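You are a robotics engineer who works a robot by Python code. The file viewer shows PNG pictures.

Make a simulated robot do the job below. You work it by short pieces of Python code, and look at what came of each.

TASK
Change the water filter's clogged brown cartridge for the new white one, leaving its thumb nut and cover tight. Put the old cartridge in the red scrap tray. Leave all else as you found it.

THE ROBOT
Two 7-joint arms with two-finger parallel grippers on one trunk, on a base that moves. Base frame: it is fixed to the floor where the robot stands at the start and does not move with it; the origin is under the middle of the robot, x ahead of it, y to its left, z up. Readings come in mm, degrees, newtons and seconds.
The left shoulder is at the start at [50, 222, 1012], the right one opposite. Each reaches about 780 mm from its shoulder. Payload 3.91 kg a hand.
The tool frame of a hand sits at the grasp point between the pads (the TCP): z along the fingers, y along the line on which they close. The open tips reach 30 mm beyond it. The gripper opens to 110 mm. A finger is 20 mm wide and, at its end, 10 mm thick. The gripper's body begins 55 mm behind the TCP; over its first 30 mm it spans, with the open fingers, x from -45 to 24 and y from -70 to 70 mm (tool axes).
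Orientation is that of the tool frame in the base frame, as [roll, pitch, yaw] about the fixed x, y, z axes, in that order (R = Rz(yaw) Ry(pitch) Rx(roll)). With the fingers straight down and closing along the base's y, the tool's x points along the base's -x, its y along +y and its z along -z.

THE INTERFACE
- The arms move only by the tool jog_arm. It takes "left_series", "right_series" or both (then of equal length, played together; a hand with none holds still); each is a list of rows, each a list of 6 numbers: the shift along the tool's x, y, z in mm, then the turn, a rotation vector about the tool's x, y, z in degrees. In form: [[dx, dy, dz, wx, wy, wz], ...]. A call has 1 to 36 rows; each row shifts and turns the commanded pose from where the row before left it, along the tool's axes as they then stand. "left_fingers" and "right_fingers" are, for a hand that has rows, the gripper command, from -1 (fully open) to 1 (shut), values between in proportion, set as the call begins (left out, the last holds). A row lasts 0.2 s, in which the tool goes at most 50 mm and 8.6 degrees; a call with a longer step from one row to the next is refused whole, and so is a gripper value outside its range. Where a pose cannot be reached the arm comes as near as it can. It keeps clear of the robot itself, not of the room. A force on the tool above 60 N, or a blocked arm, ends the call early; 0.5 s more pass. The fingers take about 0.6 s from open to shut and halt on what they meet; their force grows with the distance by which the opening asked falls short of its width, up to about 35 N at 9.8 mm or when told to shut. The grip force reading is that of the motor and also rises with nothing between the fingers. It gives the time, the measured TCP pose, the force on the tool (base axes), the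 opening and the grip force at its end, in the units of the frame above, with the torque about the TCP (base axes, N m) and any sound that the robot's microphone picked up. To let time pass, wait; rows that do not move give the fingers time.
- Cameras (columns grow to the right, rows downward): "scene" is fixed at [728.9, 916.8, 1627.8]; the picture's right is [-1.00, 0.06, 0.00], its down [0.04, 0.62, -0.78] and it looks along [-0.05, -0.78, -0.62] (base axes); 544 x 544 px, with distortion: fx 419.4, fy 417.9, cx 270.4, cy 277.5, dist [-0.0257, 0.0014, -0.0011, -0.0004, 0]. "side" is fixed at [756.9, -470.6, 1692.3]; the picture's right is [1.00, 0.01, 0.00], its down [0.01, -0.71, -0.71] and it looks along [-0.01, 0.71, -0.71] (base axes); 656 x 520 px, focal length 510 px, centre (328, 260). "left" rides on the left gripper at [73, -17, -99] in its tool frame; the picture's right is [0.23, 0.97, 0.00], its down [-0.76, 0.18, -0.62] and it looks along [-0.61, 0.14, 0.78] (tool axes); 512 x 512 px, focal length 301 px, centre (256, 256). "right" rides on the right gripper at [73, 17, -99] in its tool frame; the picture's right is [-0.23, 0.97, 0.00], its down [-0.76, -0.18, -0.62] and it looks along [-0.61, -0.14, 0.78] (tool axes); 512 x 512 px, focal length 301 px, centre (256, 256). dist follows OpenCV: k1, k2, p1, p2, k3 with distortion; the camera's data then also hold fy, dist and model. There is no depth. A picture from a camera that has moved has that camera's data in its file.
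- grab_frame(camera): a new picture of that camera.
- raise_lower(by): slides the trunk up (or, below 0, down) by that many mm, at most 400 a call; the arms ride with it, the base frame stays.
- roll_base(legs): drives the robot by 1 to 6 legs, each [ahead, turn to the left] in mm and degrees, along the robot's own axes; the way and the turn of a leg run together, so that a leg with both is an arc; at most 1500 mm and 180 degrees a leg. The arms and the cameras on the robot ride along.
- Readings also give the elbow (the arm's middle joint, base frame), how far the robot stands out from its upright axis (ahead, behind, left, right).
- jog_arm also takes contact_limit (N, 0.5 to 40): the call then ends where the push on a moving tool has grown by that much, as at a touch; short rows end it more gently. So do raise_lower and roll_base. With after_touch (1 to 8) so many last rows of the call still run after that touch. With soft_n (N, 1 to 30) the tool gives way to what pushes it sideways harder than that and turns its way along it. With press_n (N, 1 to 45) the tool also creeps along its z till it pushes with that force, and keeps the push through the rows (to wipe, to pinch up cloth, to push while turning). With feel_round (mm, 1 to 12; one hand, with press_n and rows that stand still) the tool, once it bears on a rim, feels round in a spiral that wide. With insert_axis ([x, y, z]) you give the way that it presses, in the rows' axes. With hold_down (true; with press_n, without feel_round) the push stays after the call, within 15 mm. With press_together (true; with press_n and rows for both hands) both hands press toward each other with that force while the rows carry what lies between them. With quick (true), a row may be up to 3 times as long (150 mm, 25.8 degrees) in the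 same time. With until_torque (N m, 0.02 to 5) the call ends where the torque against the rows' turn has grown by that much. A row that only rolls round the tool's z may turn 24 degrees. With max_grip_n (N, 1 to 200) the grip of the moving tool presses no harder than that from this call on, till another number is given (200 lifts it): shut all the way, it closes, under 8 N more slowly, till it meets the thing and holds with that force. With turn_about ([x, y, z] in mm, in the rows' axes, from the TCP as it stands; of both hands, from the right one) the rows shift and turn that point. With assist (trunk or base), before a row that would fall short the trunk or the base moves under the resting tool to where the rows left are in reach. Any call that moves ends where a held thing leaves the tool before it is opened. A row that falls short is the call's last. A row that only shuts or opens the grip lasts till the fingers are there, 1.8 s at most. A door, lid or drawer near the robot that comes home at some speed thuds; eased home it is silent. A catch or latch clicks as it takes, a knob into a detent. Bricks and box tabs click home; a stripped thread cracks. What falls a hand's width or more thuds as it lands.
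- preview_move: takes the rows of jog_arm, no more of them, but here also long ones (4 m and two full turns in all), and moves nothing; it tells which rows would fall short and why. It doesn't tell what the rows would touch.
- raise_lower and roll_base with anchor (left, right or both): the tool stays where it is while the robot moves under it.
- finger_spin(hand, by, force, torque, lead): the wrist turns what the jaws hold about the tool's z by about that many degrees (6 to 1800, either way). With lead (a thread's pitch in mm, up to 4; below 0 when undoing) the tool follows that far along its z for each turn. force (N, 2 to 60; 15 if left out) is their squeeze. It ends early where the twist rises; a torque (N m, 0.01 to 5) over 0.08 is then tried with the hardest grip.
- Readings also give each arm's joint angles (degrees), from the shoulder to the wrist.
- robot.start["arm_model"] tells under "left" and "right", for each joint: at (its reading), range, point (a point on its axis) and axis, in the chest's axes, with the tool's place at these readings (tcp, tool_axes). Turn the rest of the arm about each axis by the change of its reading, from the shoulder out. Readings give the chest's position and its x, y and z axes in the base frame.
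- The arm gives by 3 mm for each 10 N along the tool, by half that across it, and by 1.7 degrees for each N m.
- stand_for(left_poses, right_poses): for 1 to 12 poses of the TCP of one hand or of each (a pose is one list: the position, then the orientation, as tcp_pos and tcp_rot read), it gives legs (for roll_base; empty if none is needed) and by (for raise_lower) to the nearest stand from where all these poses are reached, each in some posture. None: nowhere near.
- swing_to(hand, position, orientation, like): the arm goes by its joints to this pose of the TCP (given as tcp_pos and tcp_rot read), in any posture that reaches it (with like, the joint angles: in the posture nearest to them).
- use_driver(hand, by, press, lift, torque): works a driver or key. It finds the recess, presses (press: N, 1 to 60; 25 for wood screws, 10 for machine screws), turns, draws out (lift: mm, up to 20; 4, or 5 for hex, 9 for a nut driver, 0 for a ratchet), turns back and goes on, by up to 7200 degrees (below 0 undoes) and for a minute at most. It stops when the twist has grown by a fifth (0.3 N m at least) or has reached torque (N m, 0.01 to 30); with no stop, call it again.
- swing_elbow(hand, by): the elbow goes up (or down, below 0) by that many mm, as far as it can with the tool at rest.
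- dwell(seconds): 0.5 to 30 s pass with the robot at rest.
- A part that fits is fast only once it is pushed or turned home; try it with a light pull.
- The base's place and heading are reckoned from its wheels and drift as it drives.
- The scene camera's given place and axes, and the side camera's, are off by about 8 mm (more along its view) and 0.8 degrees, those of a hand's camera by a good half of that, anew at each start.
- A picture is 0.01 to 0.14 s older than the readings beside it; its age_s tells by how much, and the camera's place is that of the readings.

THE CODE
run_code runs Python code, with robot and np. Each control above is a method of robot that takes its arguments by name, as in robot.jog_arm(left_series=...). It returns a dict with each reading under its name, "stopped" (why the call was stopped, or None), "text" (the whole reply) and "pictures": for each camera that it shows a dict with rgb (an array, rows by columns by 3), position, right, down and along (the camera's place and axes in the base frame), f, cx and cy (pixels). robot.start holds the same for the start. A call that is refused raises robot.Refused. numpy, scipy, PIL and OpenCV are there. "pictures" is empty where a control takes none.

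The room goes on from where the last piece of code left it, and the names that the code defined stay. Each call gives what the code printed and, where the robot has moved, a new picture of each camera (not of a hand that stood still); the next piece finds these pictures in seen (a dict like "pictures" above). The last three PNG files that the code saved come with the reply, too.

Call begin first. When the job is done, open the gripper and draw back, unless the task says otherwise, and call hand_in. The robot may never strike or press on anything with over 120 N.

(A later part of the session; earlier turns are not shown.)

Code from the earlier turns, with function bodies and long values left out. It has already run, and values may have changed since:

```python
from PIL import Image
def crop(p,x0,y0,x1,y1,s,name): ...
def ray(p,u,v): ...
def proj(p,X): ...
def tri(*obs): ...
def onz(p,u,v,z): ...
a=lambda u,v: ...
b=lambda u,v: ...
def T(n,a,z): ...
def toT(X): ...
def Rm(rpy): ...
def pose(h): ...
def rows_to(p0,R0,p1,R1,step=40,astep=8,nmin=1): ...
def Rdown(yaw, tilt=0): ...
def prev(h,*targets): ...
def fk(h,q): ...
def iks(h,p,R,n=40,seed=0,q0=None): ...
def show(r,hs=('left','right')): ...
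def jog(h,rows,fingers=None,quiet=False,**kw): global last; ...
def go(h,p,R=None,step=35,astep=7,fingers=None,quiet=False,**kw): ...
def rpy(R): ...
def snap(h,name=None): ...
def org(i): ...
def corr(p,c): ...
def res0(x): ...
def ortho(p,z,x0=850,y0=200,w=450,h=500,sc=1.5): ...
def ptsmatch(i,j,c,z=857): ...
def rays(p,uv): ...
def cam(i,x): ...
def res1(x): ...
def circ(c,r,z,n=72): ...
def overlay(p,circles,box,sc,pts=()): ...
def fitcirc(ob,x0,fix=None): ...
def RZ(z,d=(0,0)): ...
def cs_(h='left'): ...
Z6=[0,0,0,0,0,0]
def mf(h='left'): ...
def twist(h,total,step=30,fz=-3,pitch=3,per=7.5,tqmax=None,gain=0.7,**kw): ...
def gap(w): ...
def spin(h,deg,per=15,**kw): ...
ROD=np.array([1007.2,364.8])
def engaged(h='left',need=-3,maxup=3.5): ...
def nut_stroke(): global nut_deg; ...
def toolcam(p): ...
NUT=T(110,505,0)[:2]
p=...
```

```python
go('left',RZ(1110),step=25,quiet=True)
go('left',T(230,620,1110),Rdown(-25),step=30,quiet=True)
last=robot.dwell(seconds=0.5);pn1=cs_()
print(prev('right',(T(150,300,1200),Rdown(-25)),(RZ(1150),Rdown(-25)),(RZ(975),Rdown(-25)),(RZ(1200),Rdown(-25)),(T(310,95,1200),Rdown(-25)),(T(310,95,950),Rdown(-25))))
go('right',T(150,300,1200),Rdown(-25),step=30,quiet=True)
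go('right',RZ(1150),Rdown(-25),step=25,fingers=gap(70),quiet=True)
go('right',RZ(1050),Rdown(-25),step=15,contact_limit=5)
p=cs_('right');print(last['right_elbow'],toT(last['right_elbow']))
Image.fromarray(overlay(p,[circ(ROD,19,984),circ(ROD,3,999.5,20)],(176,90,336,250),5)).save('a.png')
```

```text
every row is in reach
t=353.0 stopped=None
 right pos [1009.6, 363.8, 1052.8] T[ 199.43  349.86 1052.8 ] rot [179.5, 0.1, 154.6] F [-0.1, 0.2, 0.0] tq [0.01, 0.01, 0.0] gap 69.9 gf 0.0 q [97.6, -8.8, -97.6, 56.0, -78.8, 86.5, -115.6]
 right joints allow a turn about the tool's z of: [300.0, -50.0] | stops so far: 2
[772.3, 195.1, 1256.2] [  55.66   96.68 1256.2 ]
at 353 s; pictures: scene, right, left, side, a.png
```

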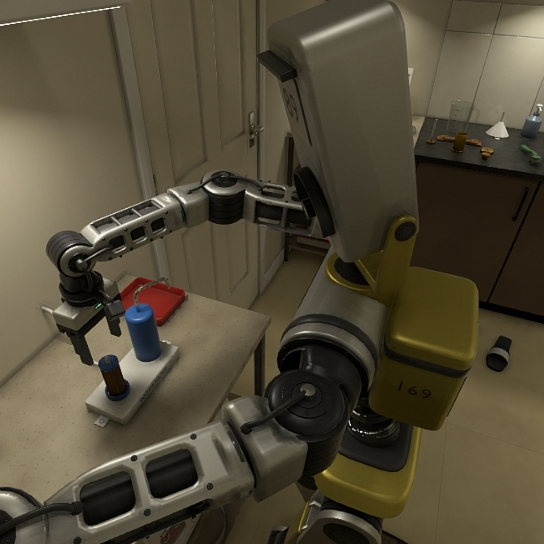

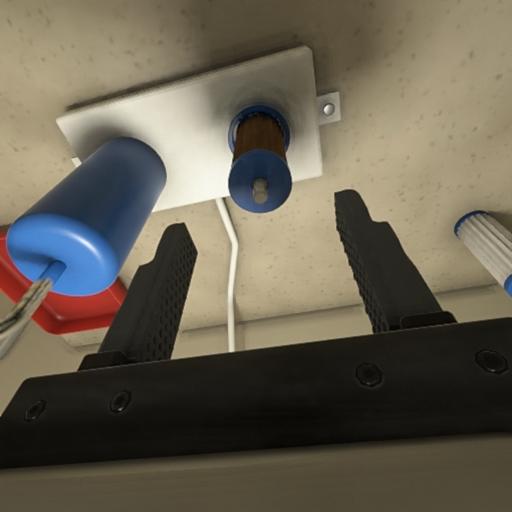

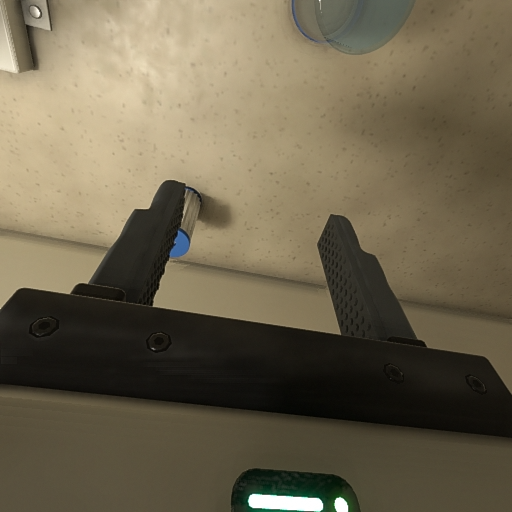

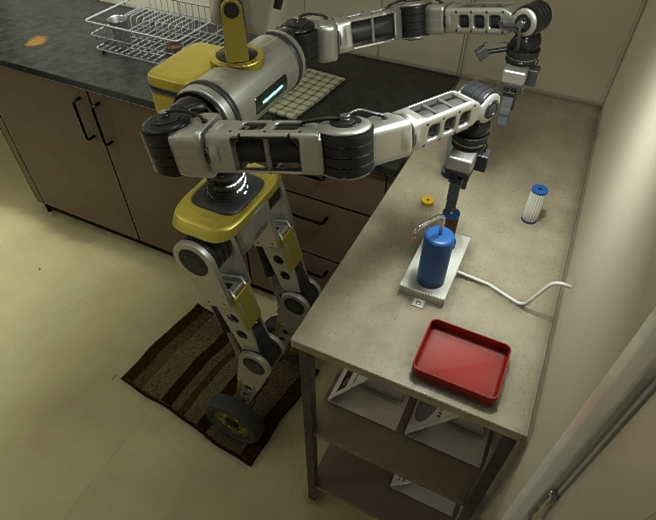

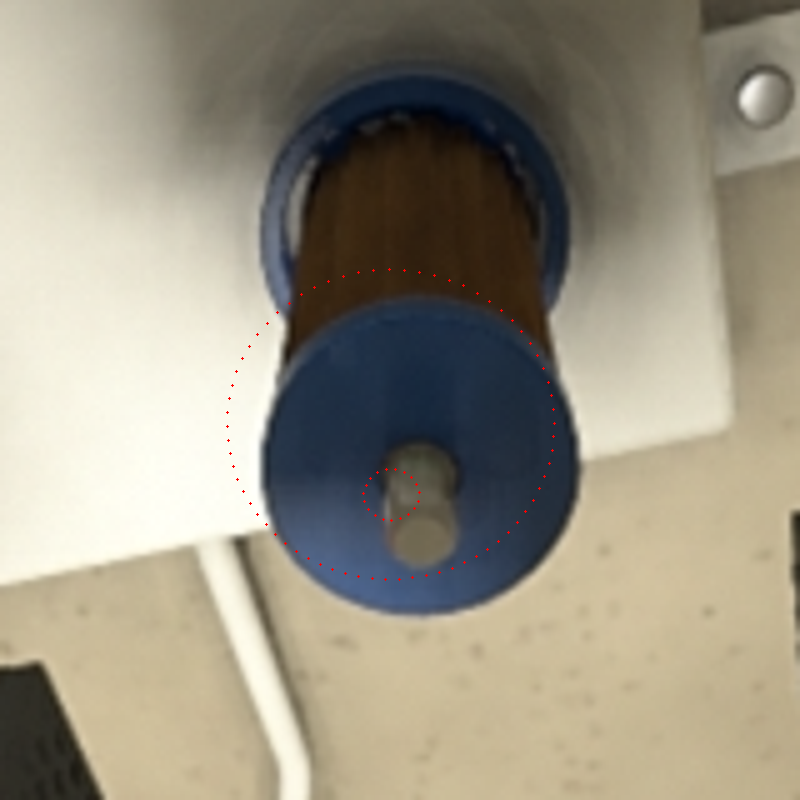

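```python
go('right',RZ(1010),Rdown(-25),step=10,contact_limit=5,quiet=True)
go('right',RZ(978),Rdown(-25),step=8,contact_limit=5)
jog('right',[Z6]*8,fingers=1,max_grip_n=20)
p=cs_('right');Image.fromarray(p['rgb']).resize((1024,1024),Image.BICUBIC).save('a.png')
```

```text
t=356.7 stopped=None
 right pos [1007.5, 365.2, 978.4] T[196.93 350.24 978.4 ] rot [179.8, -0.2, 155.5] F [-0.2, 0.6, -0.5] tq [0.0, 0.02, -0.01] gap 69.9 gf 0.1 q [90.1, -10.0, -101.9, 54.5, -82.8, 80.3, -116.4]
 right joints allow a turn about the tool's z of: [290.0, -50.0] | stops so far: 2
t=359.9 stopped=None
 right pos [1007.4, 365.1, 978.1] T[196.88 350.11 978.1 ] rot [179.9, -0.2, 155.5] F [0.2, -0.2, 0.3] tq [0.01, 0.02, -0.03] gap 37.3 gf 17.4 q [90.1, -10.0, -101.9, 54.5, -82.8, 80.3, -116.3]
 left_mean force: [-0.17, -0.03, -0.14] | right_mean force: [0.03, -0.09, 0.08] | right joints allow a turn about the tool's z of: [290.0, -50.0] | stops so far: 2
at 360 s; pictures: scene, right, side, a.png
```

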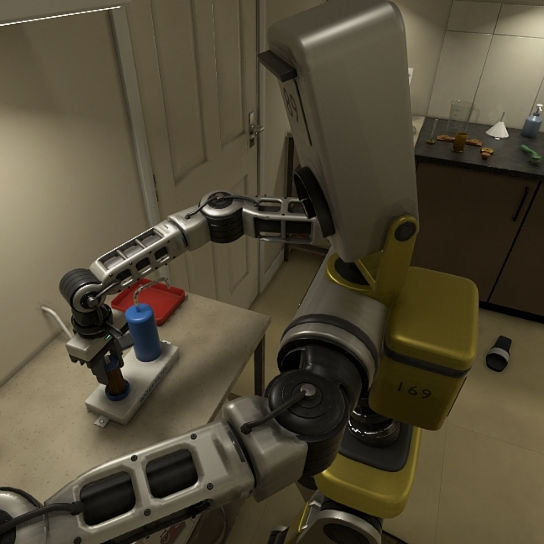

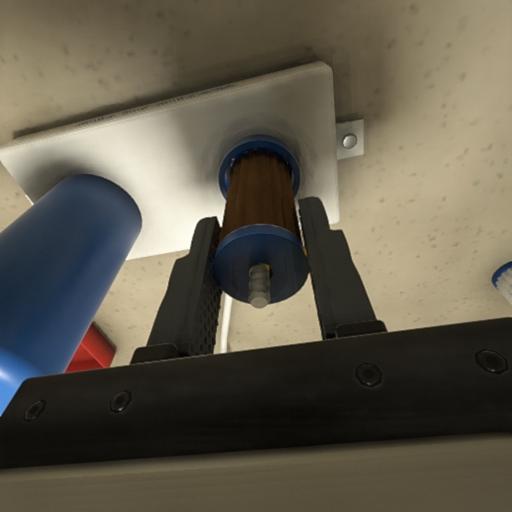

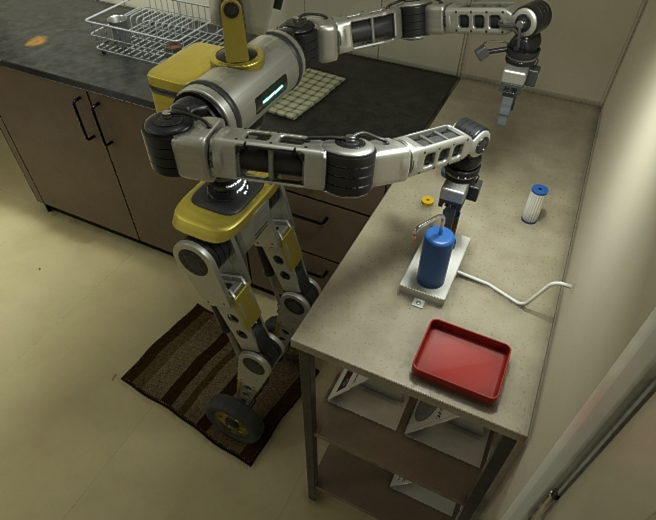

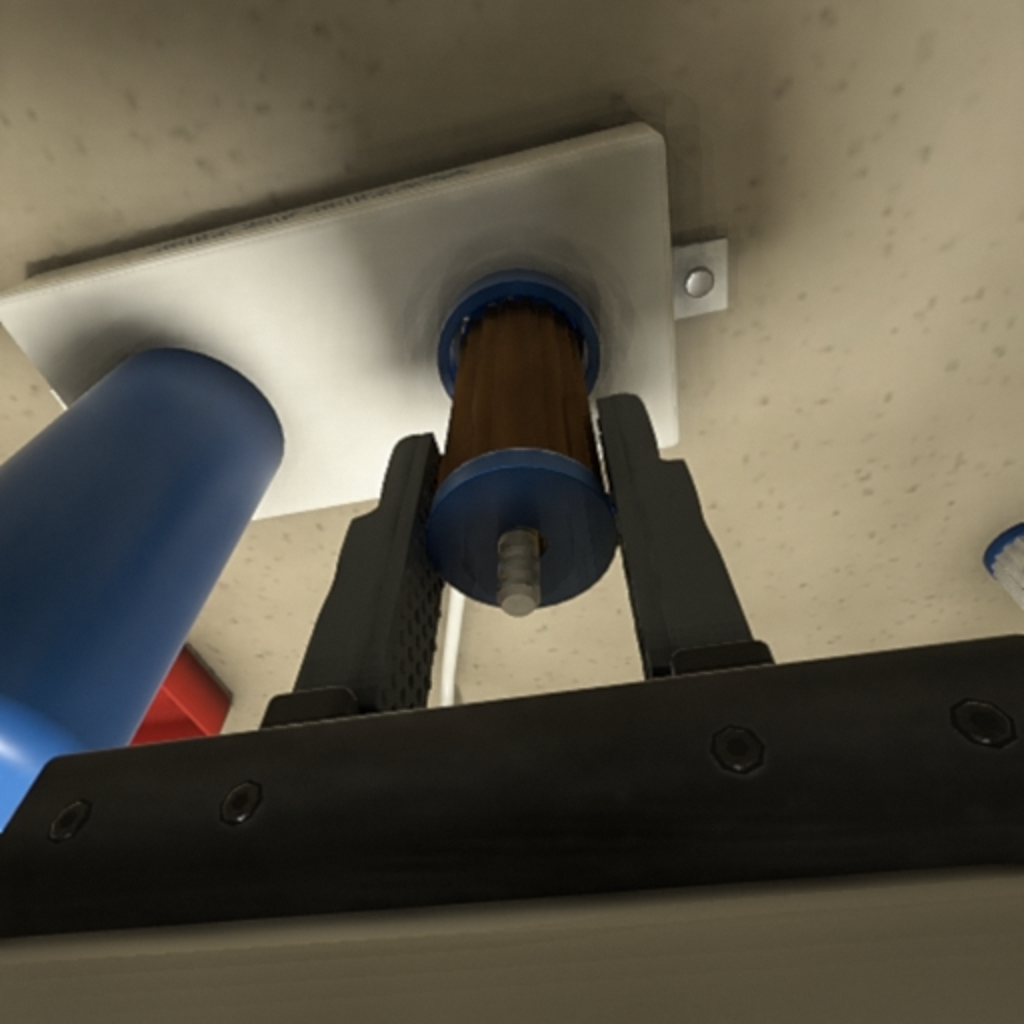

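```python
for z in (1000,1040,1080,1125):
    go('right',RZ(z),step=6,contact_limit=6)
    if last['stopped']:break
```

```text
t=361.3 stopped=None
 right pos [1007.7, 363.7, 1001.1] T[ 197.75  348.97 1001.1 ] rot [179.9, -0.2, 155.5] F [-0.1, 0.3, -0.6] tq [-0.01, 0.02, 0.03] gap 37.3 gf 17.1 q [92.1, -9.7, -101.3, 55.3, -81.5, 81.6, -116.1]
 right joints allow a turn about the tool's z of: [290.0, -50.0] | stops so far: 2
t=363.2 stopped=None
 right pos [1007.3, 365.1, 1037.7] T[ 196.79  350.07 1037.7 ] rot [-179.8, 0.0, 155.3] F [0.5, -0.4, -0.8] tq [-0.05, 0.02, -0.02] gap 37.3 gf 16.8 q [95.9, -9.6, -98.9, 55.4, -79.6, 85.3, -116.1]
 right joints allow a turn about the tool's z of: [290.0, -50.0] | stops so far: 2
t=365.4 stopped=None
 right pos [1007.2, 364.6, 1081.9] T[ 196.91  349.57 1081.9 ] rot [179.9, 0.0, 155.2] F [0.9, -0.8, -1.0] tq [-0.03, -0.01, -0.02] gap 37.3 gf 17.5 q [99.9, -9.4, -96.2, 54.8, -77.4, 89.3, -116.6]
 right joints allow a turn about the tool's z of: [300.0, -50.0] | stops so far: 2
t=367.5 stopped=None
 right pos [1007.6, 365.4, 1125.4] T[ 196.94  350.47 1125.4 ] rot [179.9, 0.0, 155.3] F [0.0, 0.0, -0.6] tq [0.04, -0.03, 0.01] gap 37.3 gf 17.5 q [103.9, -10.2, -93.5, 52.0, -75.4, 93.7, -118.0]
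 right joints allow a turn about the tool's z of: [300.0, -50.0] | stops so far: 2
at 368 s; pictures: scene, right, side
```

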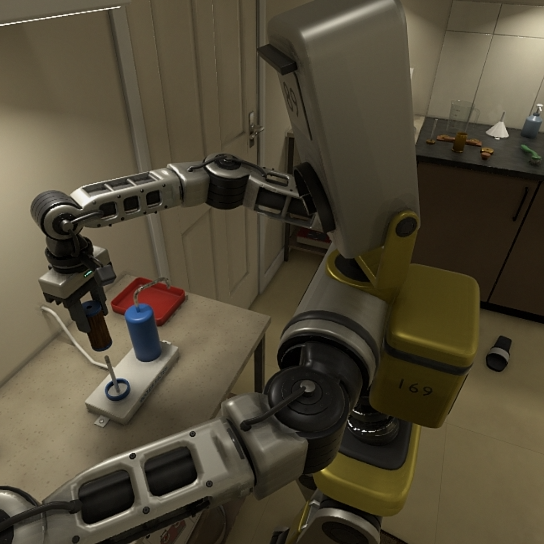

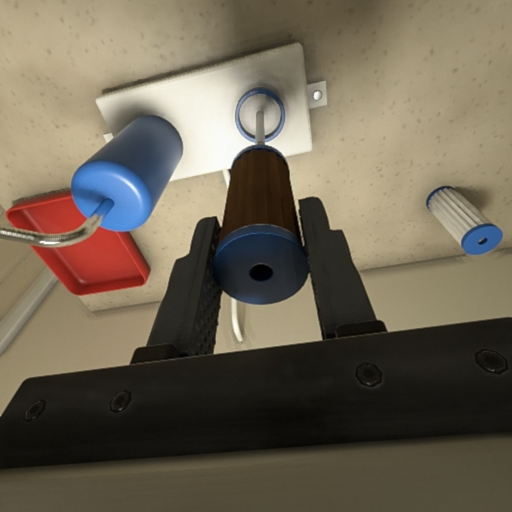

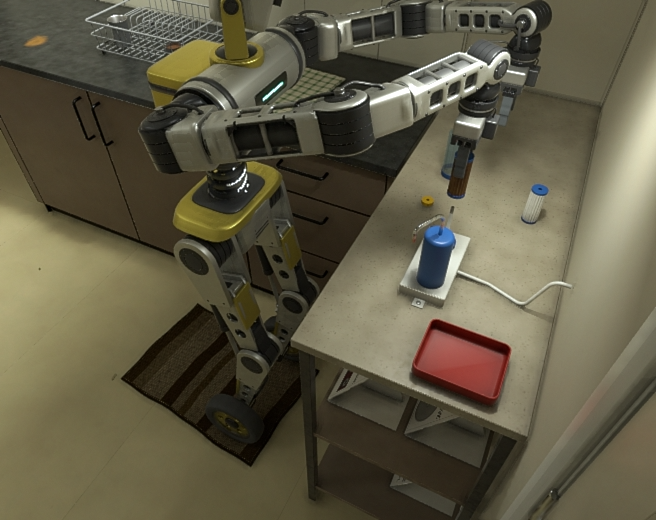

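```python
go('right',RZ(1205),step=25,quiet=True)
go('right',T(200,200,1205),step=25,quiet=True)
go('right',T(300,85,1205),step=25,quiet=True)
go('right',T(300,85,1100),step=20)
p=cs_('right');print(toT(last['right_elbow']))
Image.fromarray(overlay(p,[circ(T(300,85,0)[:2],19,865)],(0,0,512,400),2)).save('a.png')
```

```text
t=373.7 stopped=None
 right pos [989.1, 81.5, 1099.5] T[ 300.15   85.35 1099.5 ] rot [179.9, 0.0, 155.2] F [1.1, 0.4, 0.4] tq [0.04, -0.01, -0.05] gap 37.3 gf 17.2 q [99.8, 20.3, -94.6, 52.8, -81.8, 94.7, -147.7]
 right joints allow a turn about the tool's z of: [320.0, -20.0] | stops so far: 2
[  50.91  -50.74 1264.7 ]
at 374 s; pictures: scene, right, side, a.png
```

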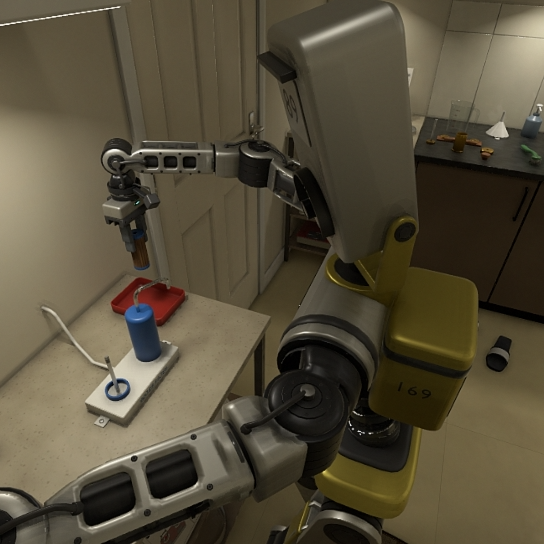

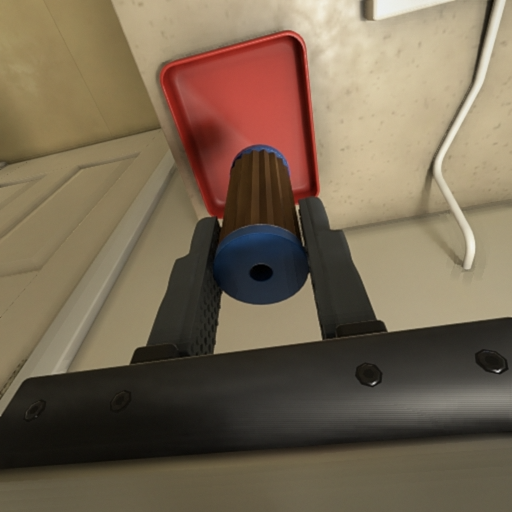

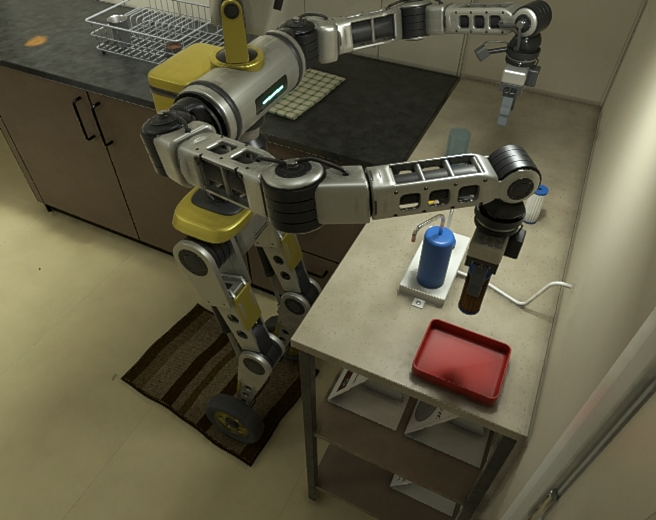

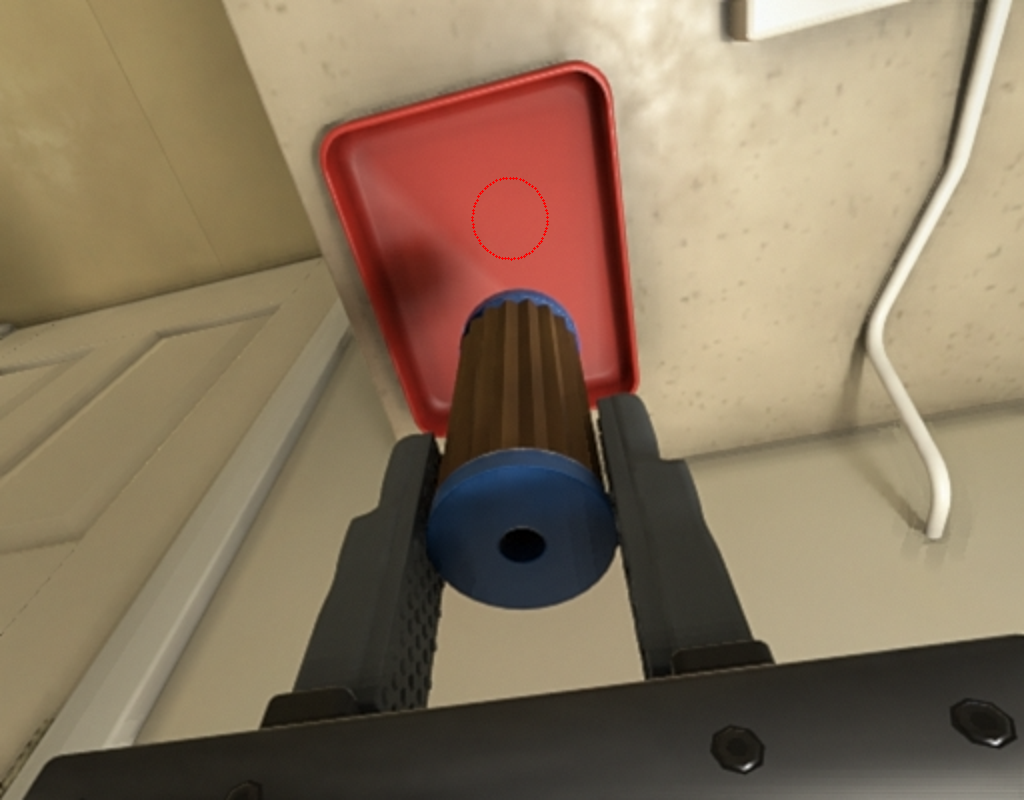

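```python
go('right',T(305,80,980),step=15,contact_limit=5)
if not last['stopped']:
    go('right',T(305,80,940),step=1.5,contact_limit=2.5)
    for k in range(4):
        jog('right',[[0,0,0.6,0,0,0]]+[Z6]*3,quiet=True);print(last['right_tcp_pos'],mf('right'))
        if mf('right')[2]>0.8:break
```

```text
t=378.9 stopped=None
 right pos [991.0, 73.1, 981.5] T[305.43  78.54 981.5 ] rot [179.9, 0.0, 155.3] F [0.3, 0.2, -0.5] tq [0.03, 0.0, 0.03] gap 37.3 gf 17.3 q [88.4, 20.6, -97.2, 52.2, -86.3, 83.0, -148.6]
 right joints allow a turn about the tool's z of: [320.0, -20.0] | stops so far: 2
t=383.6 stopped=stopped in row 21 (right hand): the force on the tool changed by as much as was asked; the commanded pose now lies on the row's line, as far along as the tool got
 right pos [991.2, 75.3, 953.8] T[304.68  80.61 953.8 ] rot [179.9, 0.0, 155.3] F [-0.1, 0.0, 0.4] tq [0.01, 0.02, -0.01] gap 37.3 gf 17.5 q [85.6, 19.7, -97.7, 50.7, -87.2, 80.3, -149.1]
 right joints allow a turn about the tool's z of: [320.0, -20.0] | stops so far: 2 | stopped in row 21 (right hand): the force on the tool changed by as much as was asked; the commanded pose now lies on the row's line, as far along as the tool got
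[991.2, 75.3, 953.8] [ 0.42 -0.29  0.29]
[991.1, 75.3, 953.8] [-0.12  0.19  2.62]
at 385 s; pictures: scene, right, side
```

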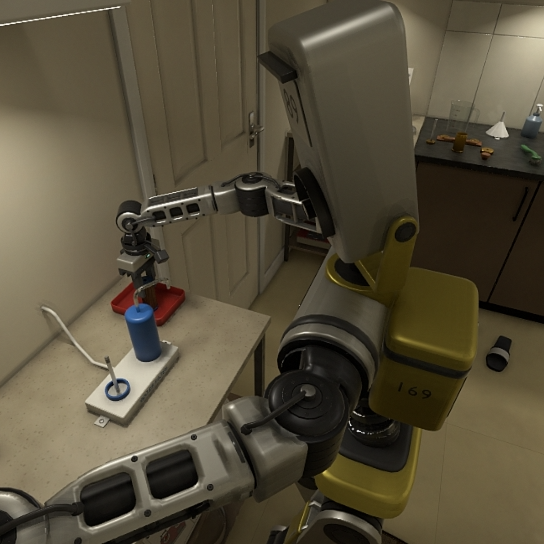

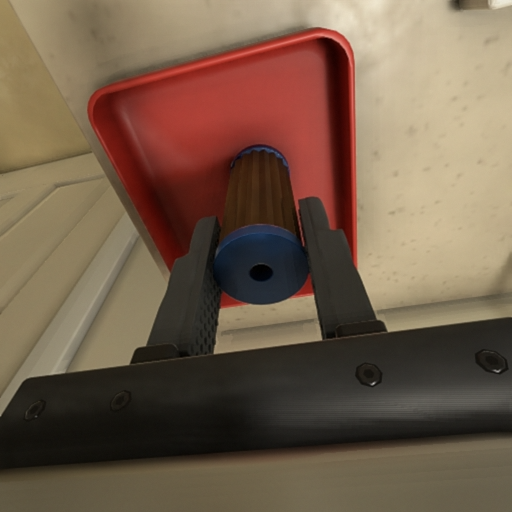

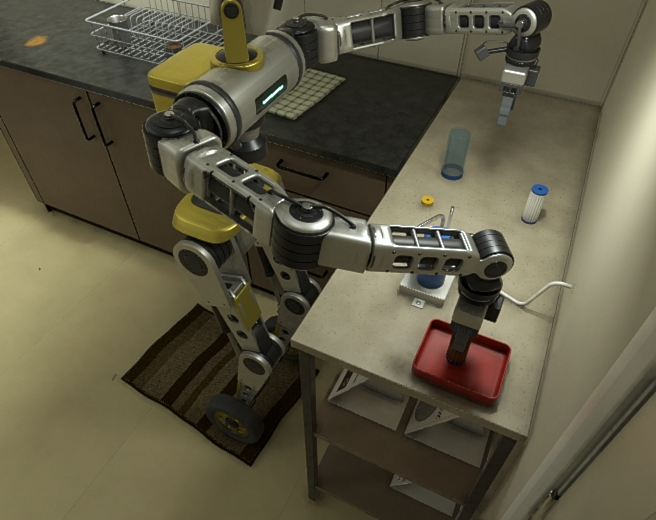

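```python
jog('right',[Z6]*4,fingers=gap(65),quiet=True)
go('right',T(305,80,1040),step=15,quiet=True)
go('right',T(290,70,1200),step=25,quiet=True)
go('right',T(60,30,1200),step=30)
V=[]
for pos,yaw,tilt in [((260,555,1070),-25,0),((250,555,1000),-25,20),((300,555,1050),-25,20),((290,480,1040),20,20)]:
    print(prev('left',(T(*pos),Rdown(yaw,tilt))))
    go('left',T(*pos),Rdown(yaw,tilt),step=20,fingers=-1,quiet=True)
    last=robot.dwell(seconds=0.5);V.append(cs_())
def bx(p,X,w=70,h=90):
    u,v=proj(p,X).astype(int);return (u-w,v-h,u+w,v+h)
NEW=T(353,550,0)[:2]
Image.fromarray(np.concatenate([overlay(p,[circ(NEW,19,957,30),circ(NEW,19,862,30)],bx(p,np.r_[NEW,925]),3.5) for p in V],1)).save('a.png')
```

```text
t=392.1 stopped=None
 right pos [749.5, 131.8, 1199.5] T[  61.74   29.67 1199.5 ] rot [179.8, 0.1, 155.3] F [-0.6, -0.9, 0.2] tq [0.03, 0.03, 0.02] gap 65.4 gf 0.1 q [118.9, 57.4, -88.1, 116.7, -63.6, 105.6, -116.8]
 right joints allow a turn about the tool's z of: [310.0, -60.0] | stops so far: 2
every row is in reach
every row is in reach
every row is in reach
every row is in reach
at 400 s; pictures: scene, right, left, side, a.png
```

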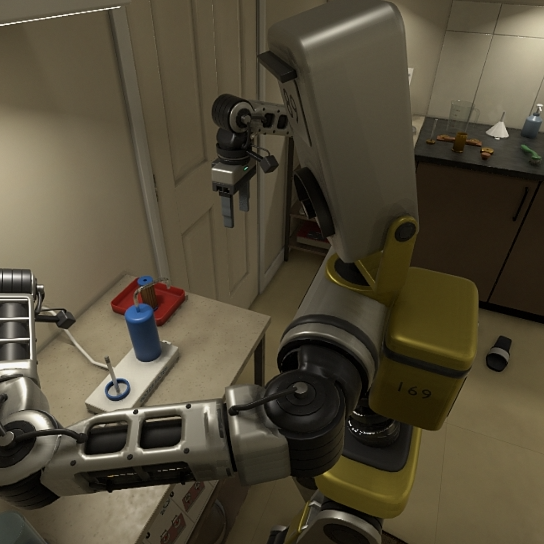

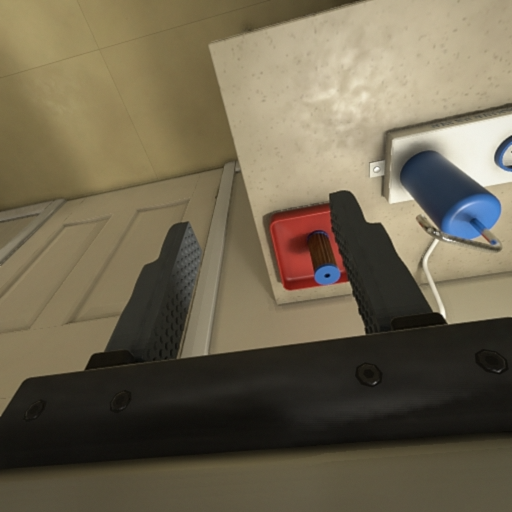

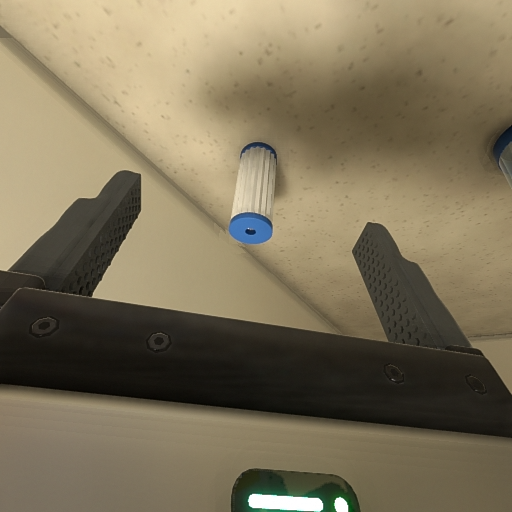

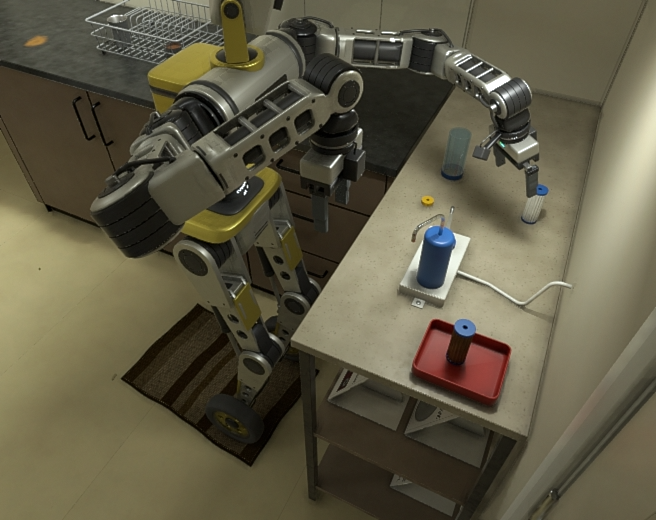

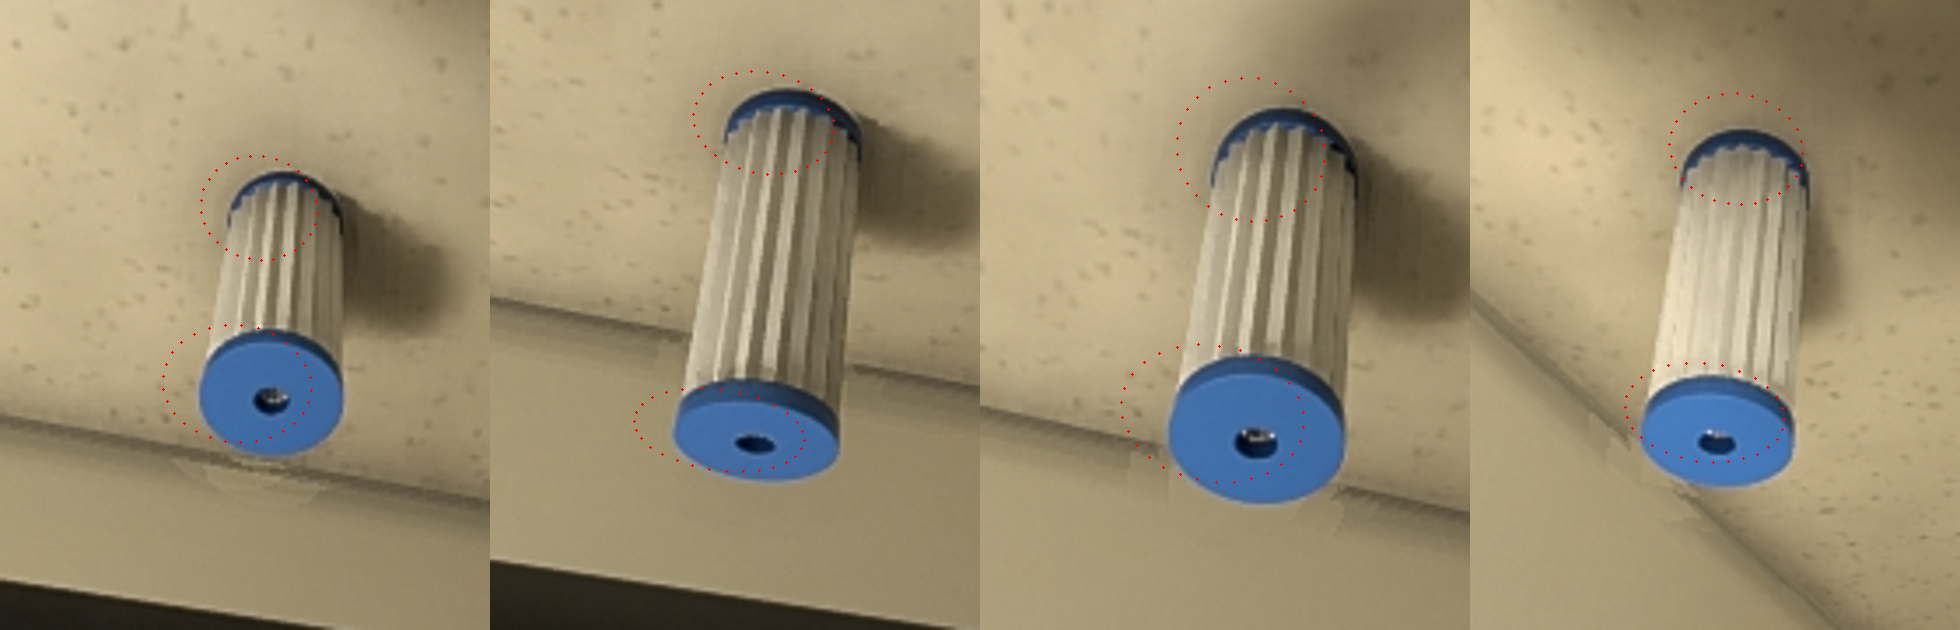

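```python
ob=[]
for p,uv in zip(V,[(271,400),(265,443),(276,442),(247,441)]):
    b_=bx(p,np.r_[NEW,925]);ob.append((p,b_[0]+uv[0]/3.5,b_[1]+uv[1]/3.5))
X,e=tri(*ob);print(X,e,toT(X))
NEWc=X.copy()
for tilt in (0,10,15,20):
    print(tilt,prev('left',(X+[0,0,70],Rdown(-20,tilt)),(X+[0,0,-5],Rdown(-20,tilt))))
Image.fromarray(np.concatenate([overlay(p,[circ(X,18.7,X[2],30),circ(X,18.7,862,30)],bx(p,np.r_[NEW,925]),3.5) for p in V],1)).save('a.png')
```

```text
[1239.72  487.53  957.14] [0.4, 1.0, 1.0, 0.2] [355.7  559.26 957.14]
0 left hand would fall short: row 3, 4 (row 3: joint 7 at its end (1 is at the shoulder); short by 9.0 mm and 4.0 degrees; no clear posture reaches the last pose from here; it does with the base 100.0 mm ahead and 0.0 to the left; it does with the tool turned by [13.0, -27.0, 0.0] degrees about the base axes; with assist the robot looks for a place from which the rows are in reach)
10 every row is in reach
15 every row is in reach
20 every row is in reach
at 400 s; pictures: scene, side, a.png
```

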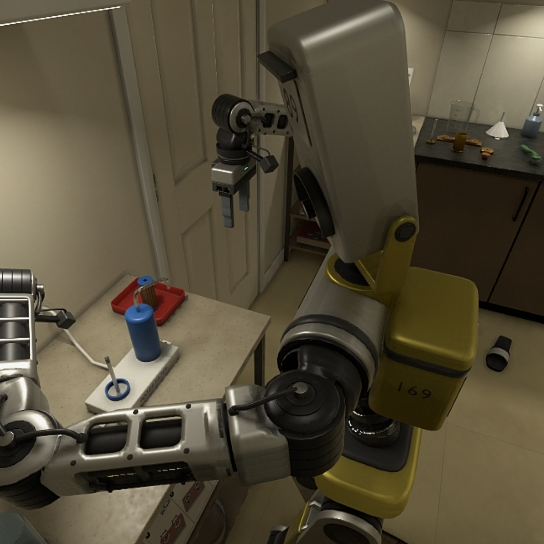

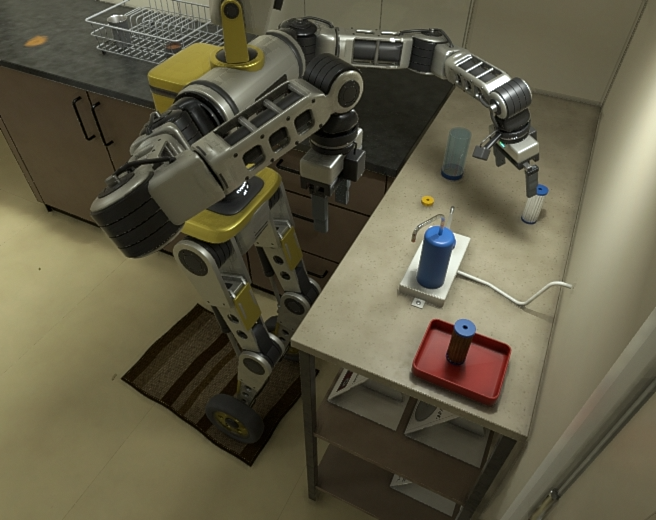

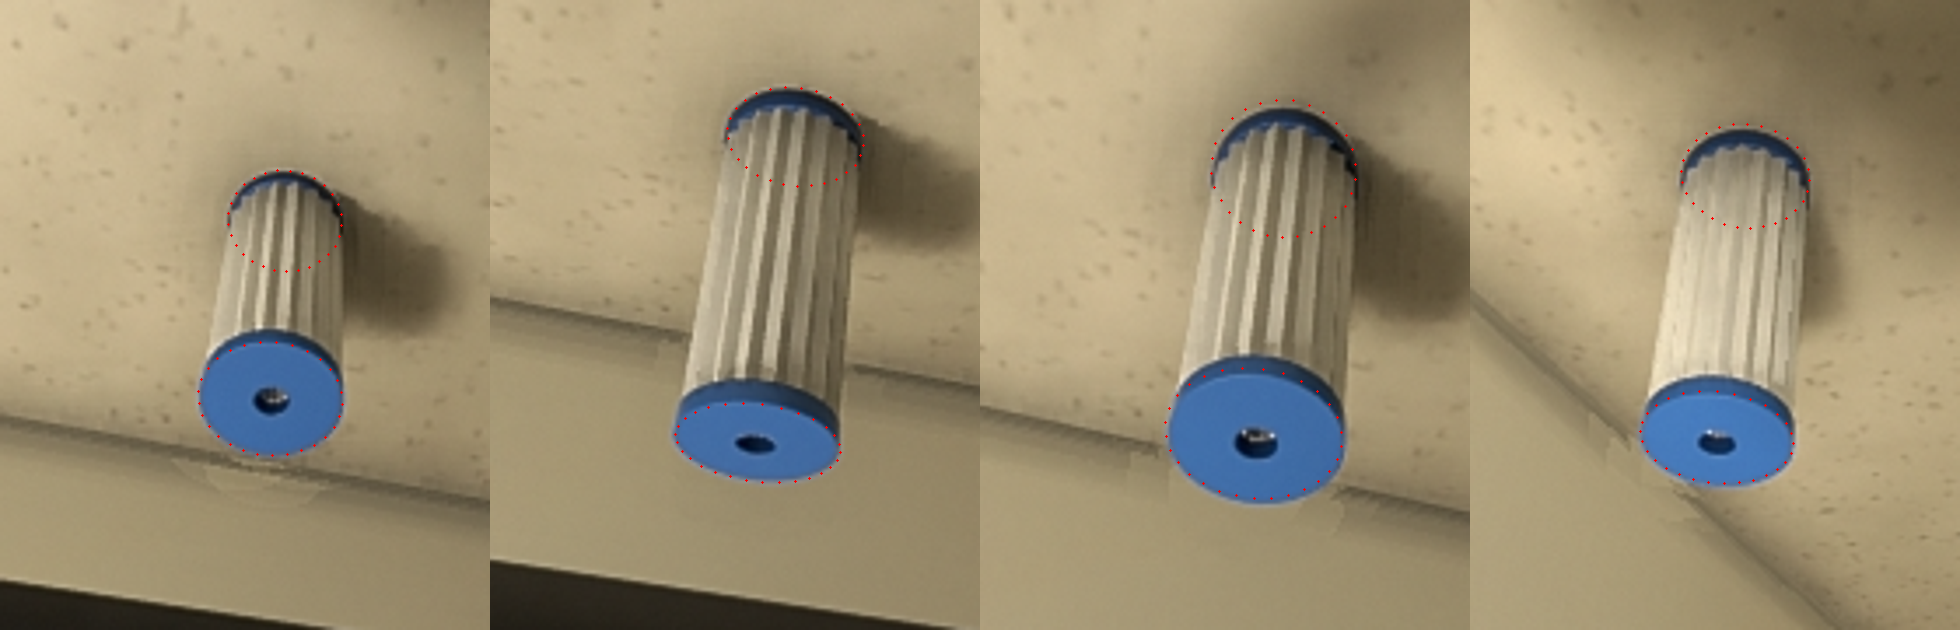

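```python
Rg=Rdown(-25,15)
go('left',NEWc+[0,0,85],Rg,step=20,fingers=gap(75),quiet=True)
go('left',NEWc+[0,0,40],Rg,step=12,quiet=True)
go('left',NEWc+[0,0,-8],Rg,step=8,contact_limit=3)
go('left',NEWc+[0,0,-8],Rg)
p=cs_()
Image.fromarray(overlay(p,[circ(NEWc,18.7,NEWc[2]),circ(NEWc,18.7,862)],(136,80,376,340),4,[NEWc])).save('a.png')
```

```text
t=405.0 stopped=None
 left pos [1238.9, 489.0, 950.1] T[354.33 560.24 950.1 ] rot [179.8, 14.8, 154.8] F [-0.3, 0.3, -0.8] tq [0.0, -0.01, 0.03] gap 74.8 gf 0.2 q [76.8, 31.0, -78.6, 46.2, -105.2, 71.1, -165.0]
 left joints allow a turn about the tool's z of: [0.0, -340.0] | stops so far: 2
t=405.6 stopped=None
 left pos [1240.5, 487.4, 947.7] T[356.46 559.46 947.7 ] rot [179.7, 15.2, 154.8] F [0.6, -1.3, 0.0] tq [0.0, -0.01, 0.04] gap 74.8 gf 0.0 q [76.7, 30.6, -78.7, 45.9, -105.5, 70.5, -164.9]
 left joints allow a turn about the tool's z of: [0.0, -340.0] | stops so far: 2
at 406 s; pictures: scene, left, side, a.png
```

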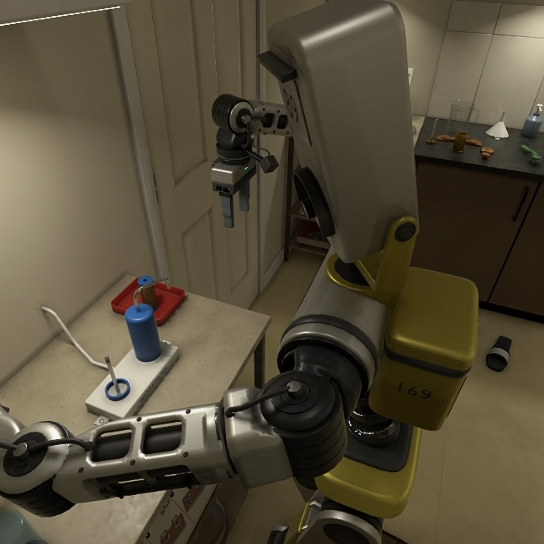

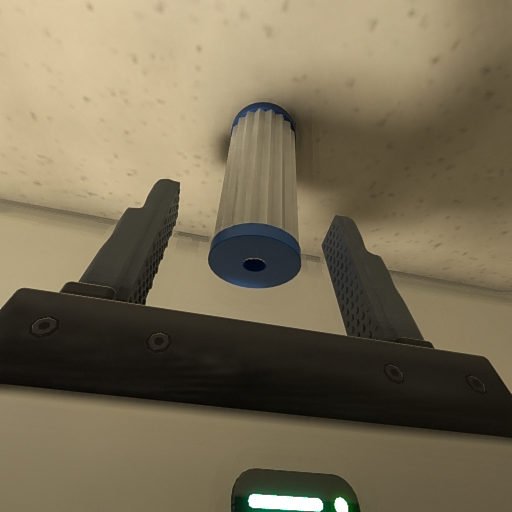

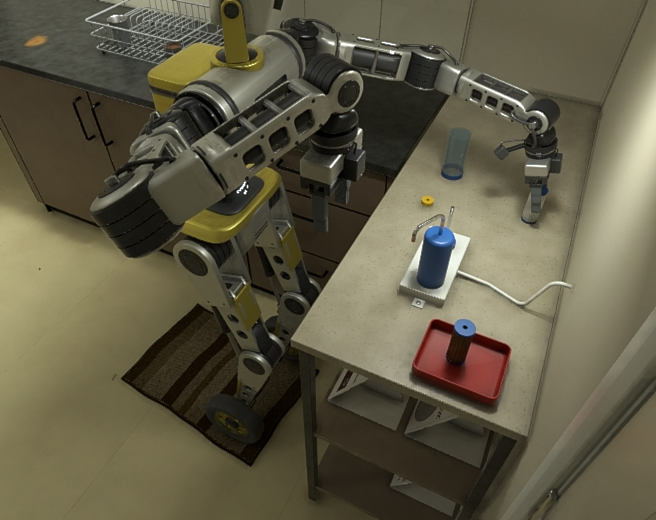

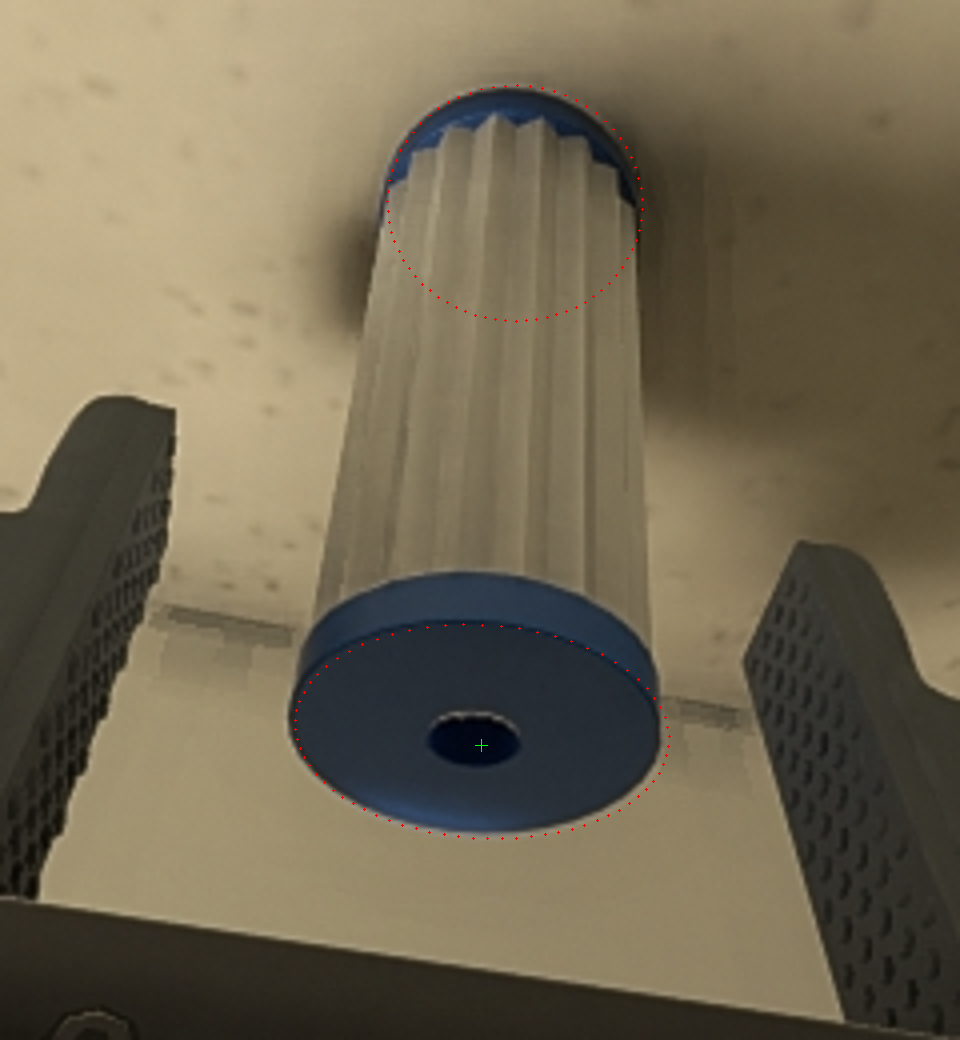

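```python
jog('left',[Z6]*8,fingers=1,max_grip_n=28)
gp,gR=pose('left');pg=cs_()
go('left',gp+[0,0,30],step=8,quiet=True)
go('left',T(300,520,1060),step=20,quiet=True)
go('left',T(230,450,1125),step=20)
last=robot.dwell(seconds=0.5);ph=cs_()
def intool(X): return (X-gp)@gR
cs=[intool(circ(NEWc,18.7,NEWc[2])),intool(circ(NEWc,18.7,862))]
Image.fromarray(np.concatenate([overlay(toolcam(q),cs,(176,80,336,300),5,[intool(NEWc)]) for q in (pg,ph)],1)).save('a.png')
```

```text
t=408.3 stopped=None
 left pos [1240.3, 487.8, 947.8] T[356.11 559.74 947.8 ] rot [179.7, 15.2, 154.8] F [-0.5, -0.2, -0.2] tq [-0.04, 0.02, -0.01] gap 37.0 gf 26.8 q [76.7, 30.8, -78.7, 46.0, -105.5, 70.6, -164.9]
 left_mean force: [0.03, 0.08, 0.0] | right_mean force: [0.08, -0.07, 0.04] | left joints allow a turn about the tool's z of: [0.0, -340.0] | stops so far: 2
t=412.9 stopped=None
 left pos [1078.4, 440.6, 1124.9] T[ 229.32  448.54 1124.9 ] rot [179.7, 15.3, 154.8] F [0.7, 0.5, -1.6] tq [-0.02, -0.01, 0.01] gap 37.0 gf 26.7 q [91.3, 41.6, -74.5, 95.0, -100.1, 97.0, -129.0]
 left joints allow a turn about the tool's z of: [40.0, -300.0] | stops so far: 2
at 413 s; pictures: scene, left, side, a.png
```

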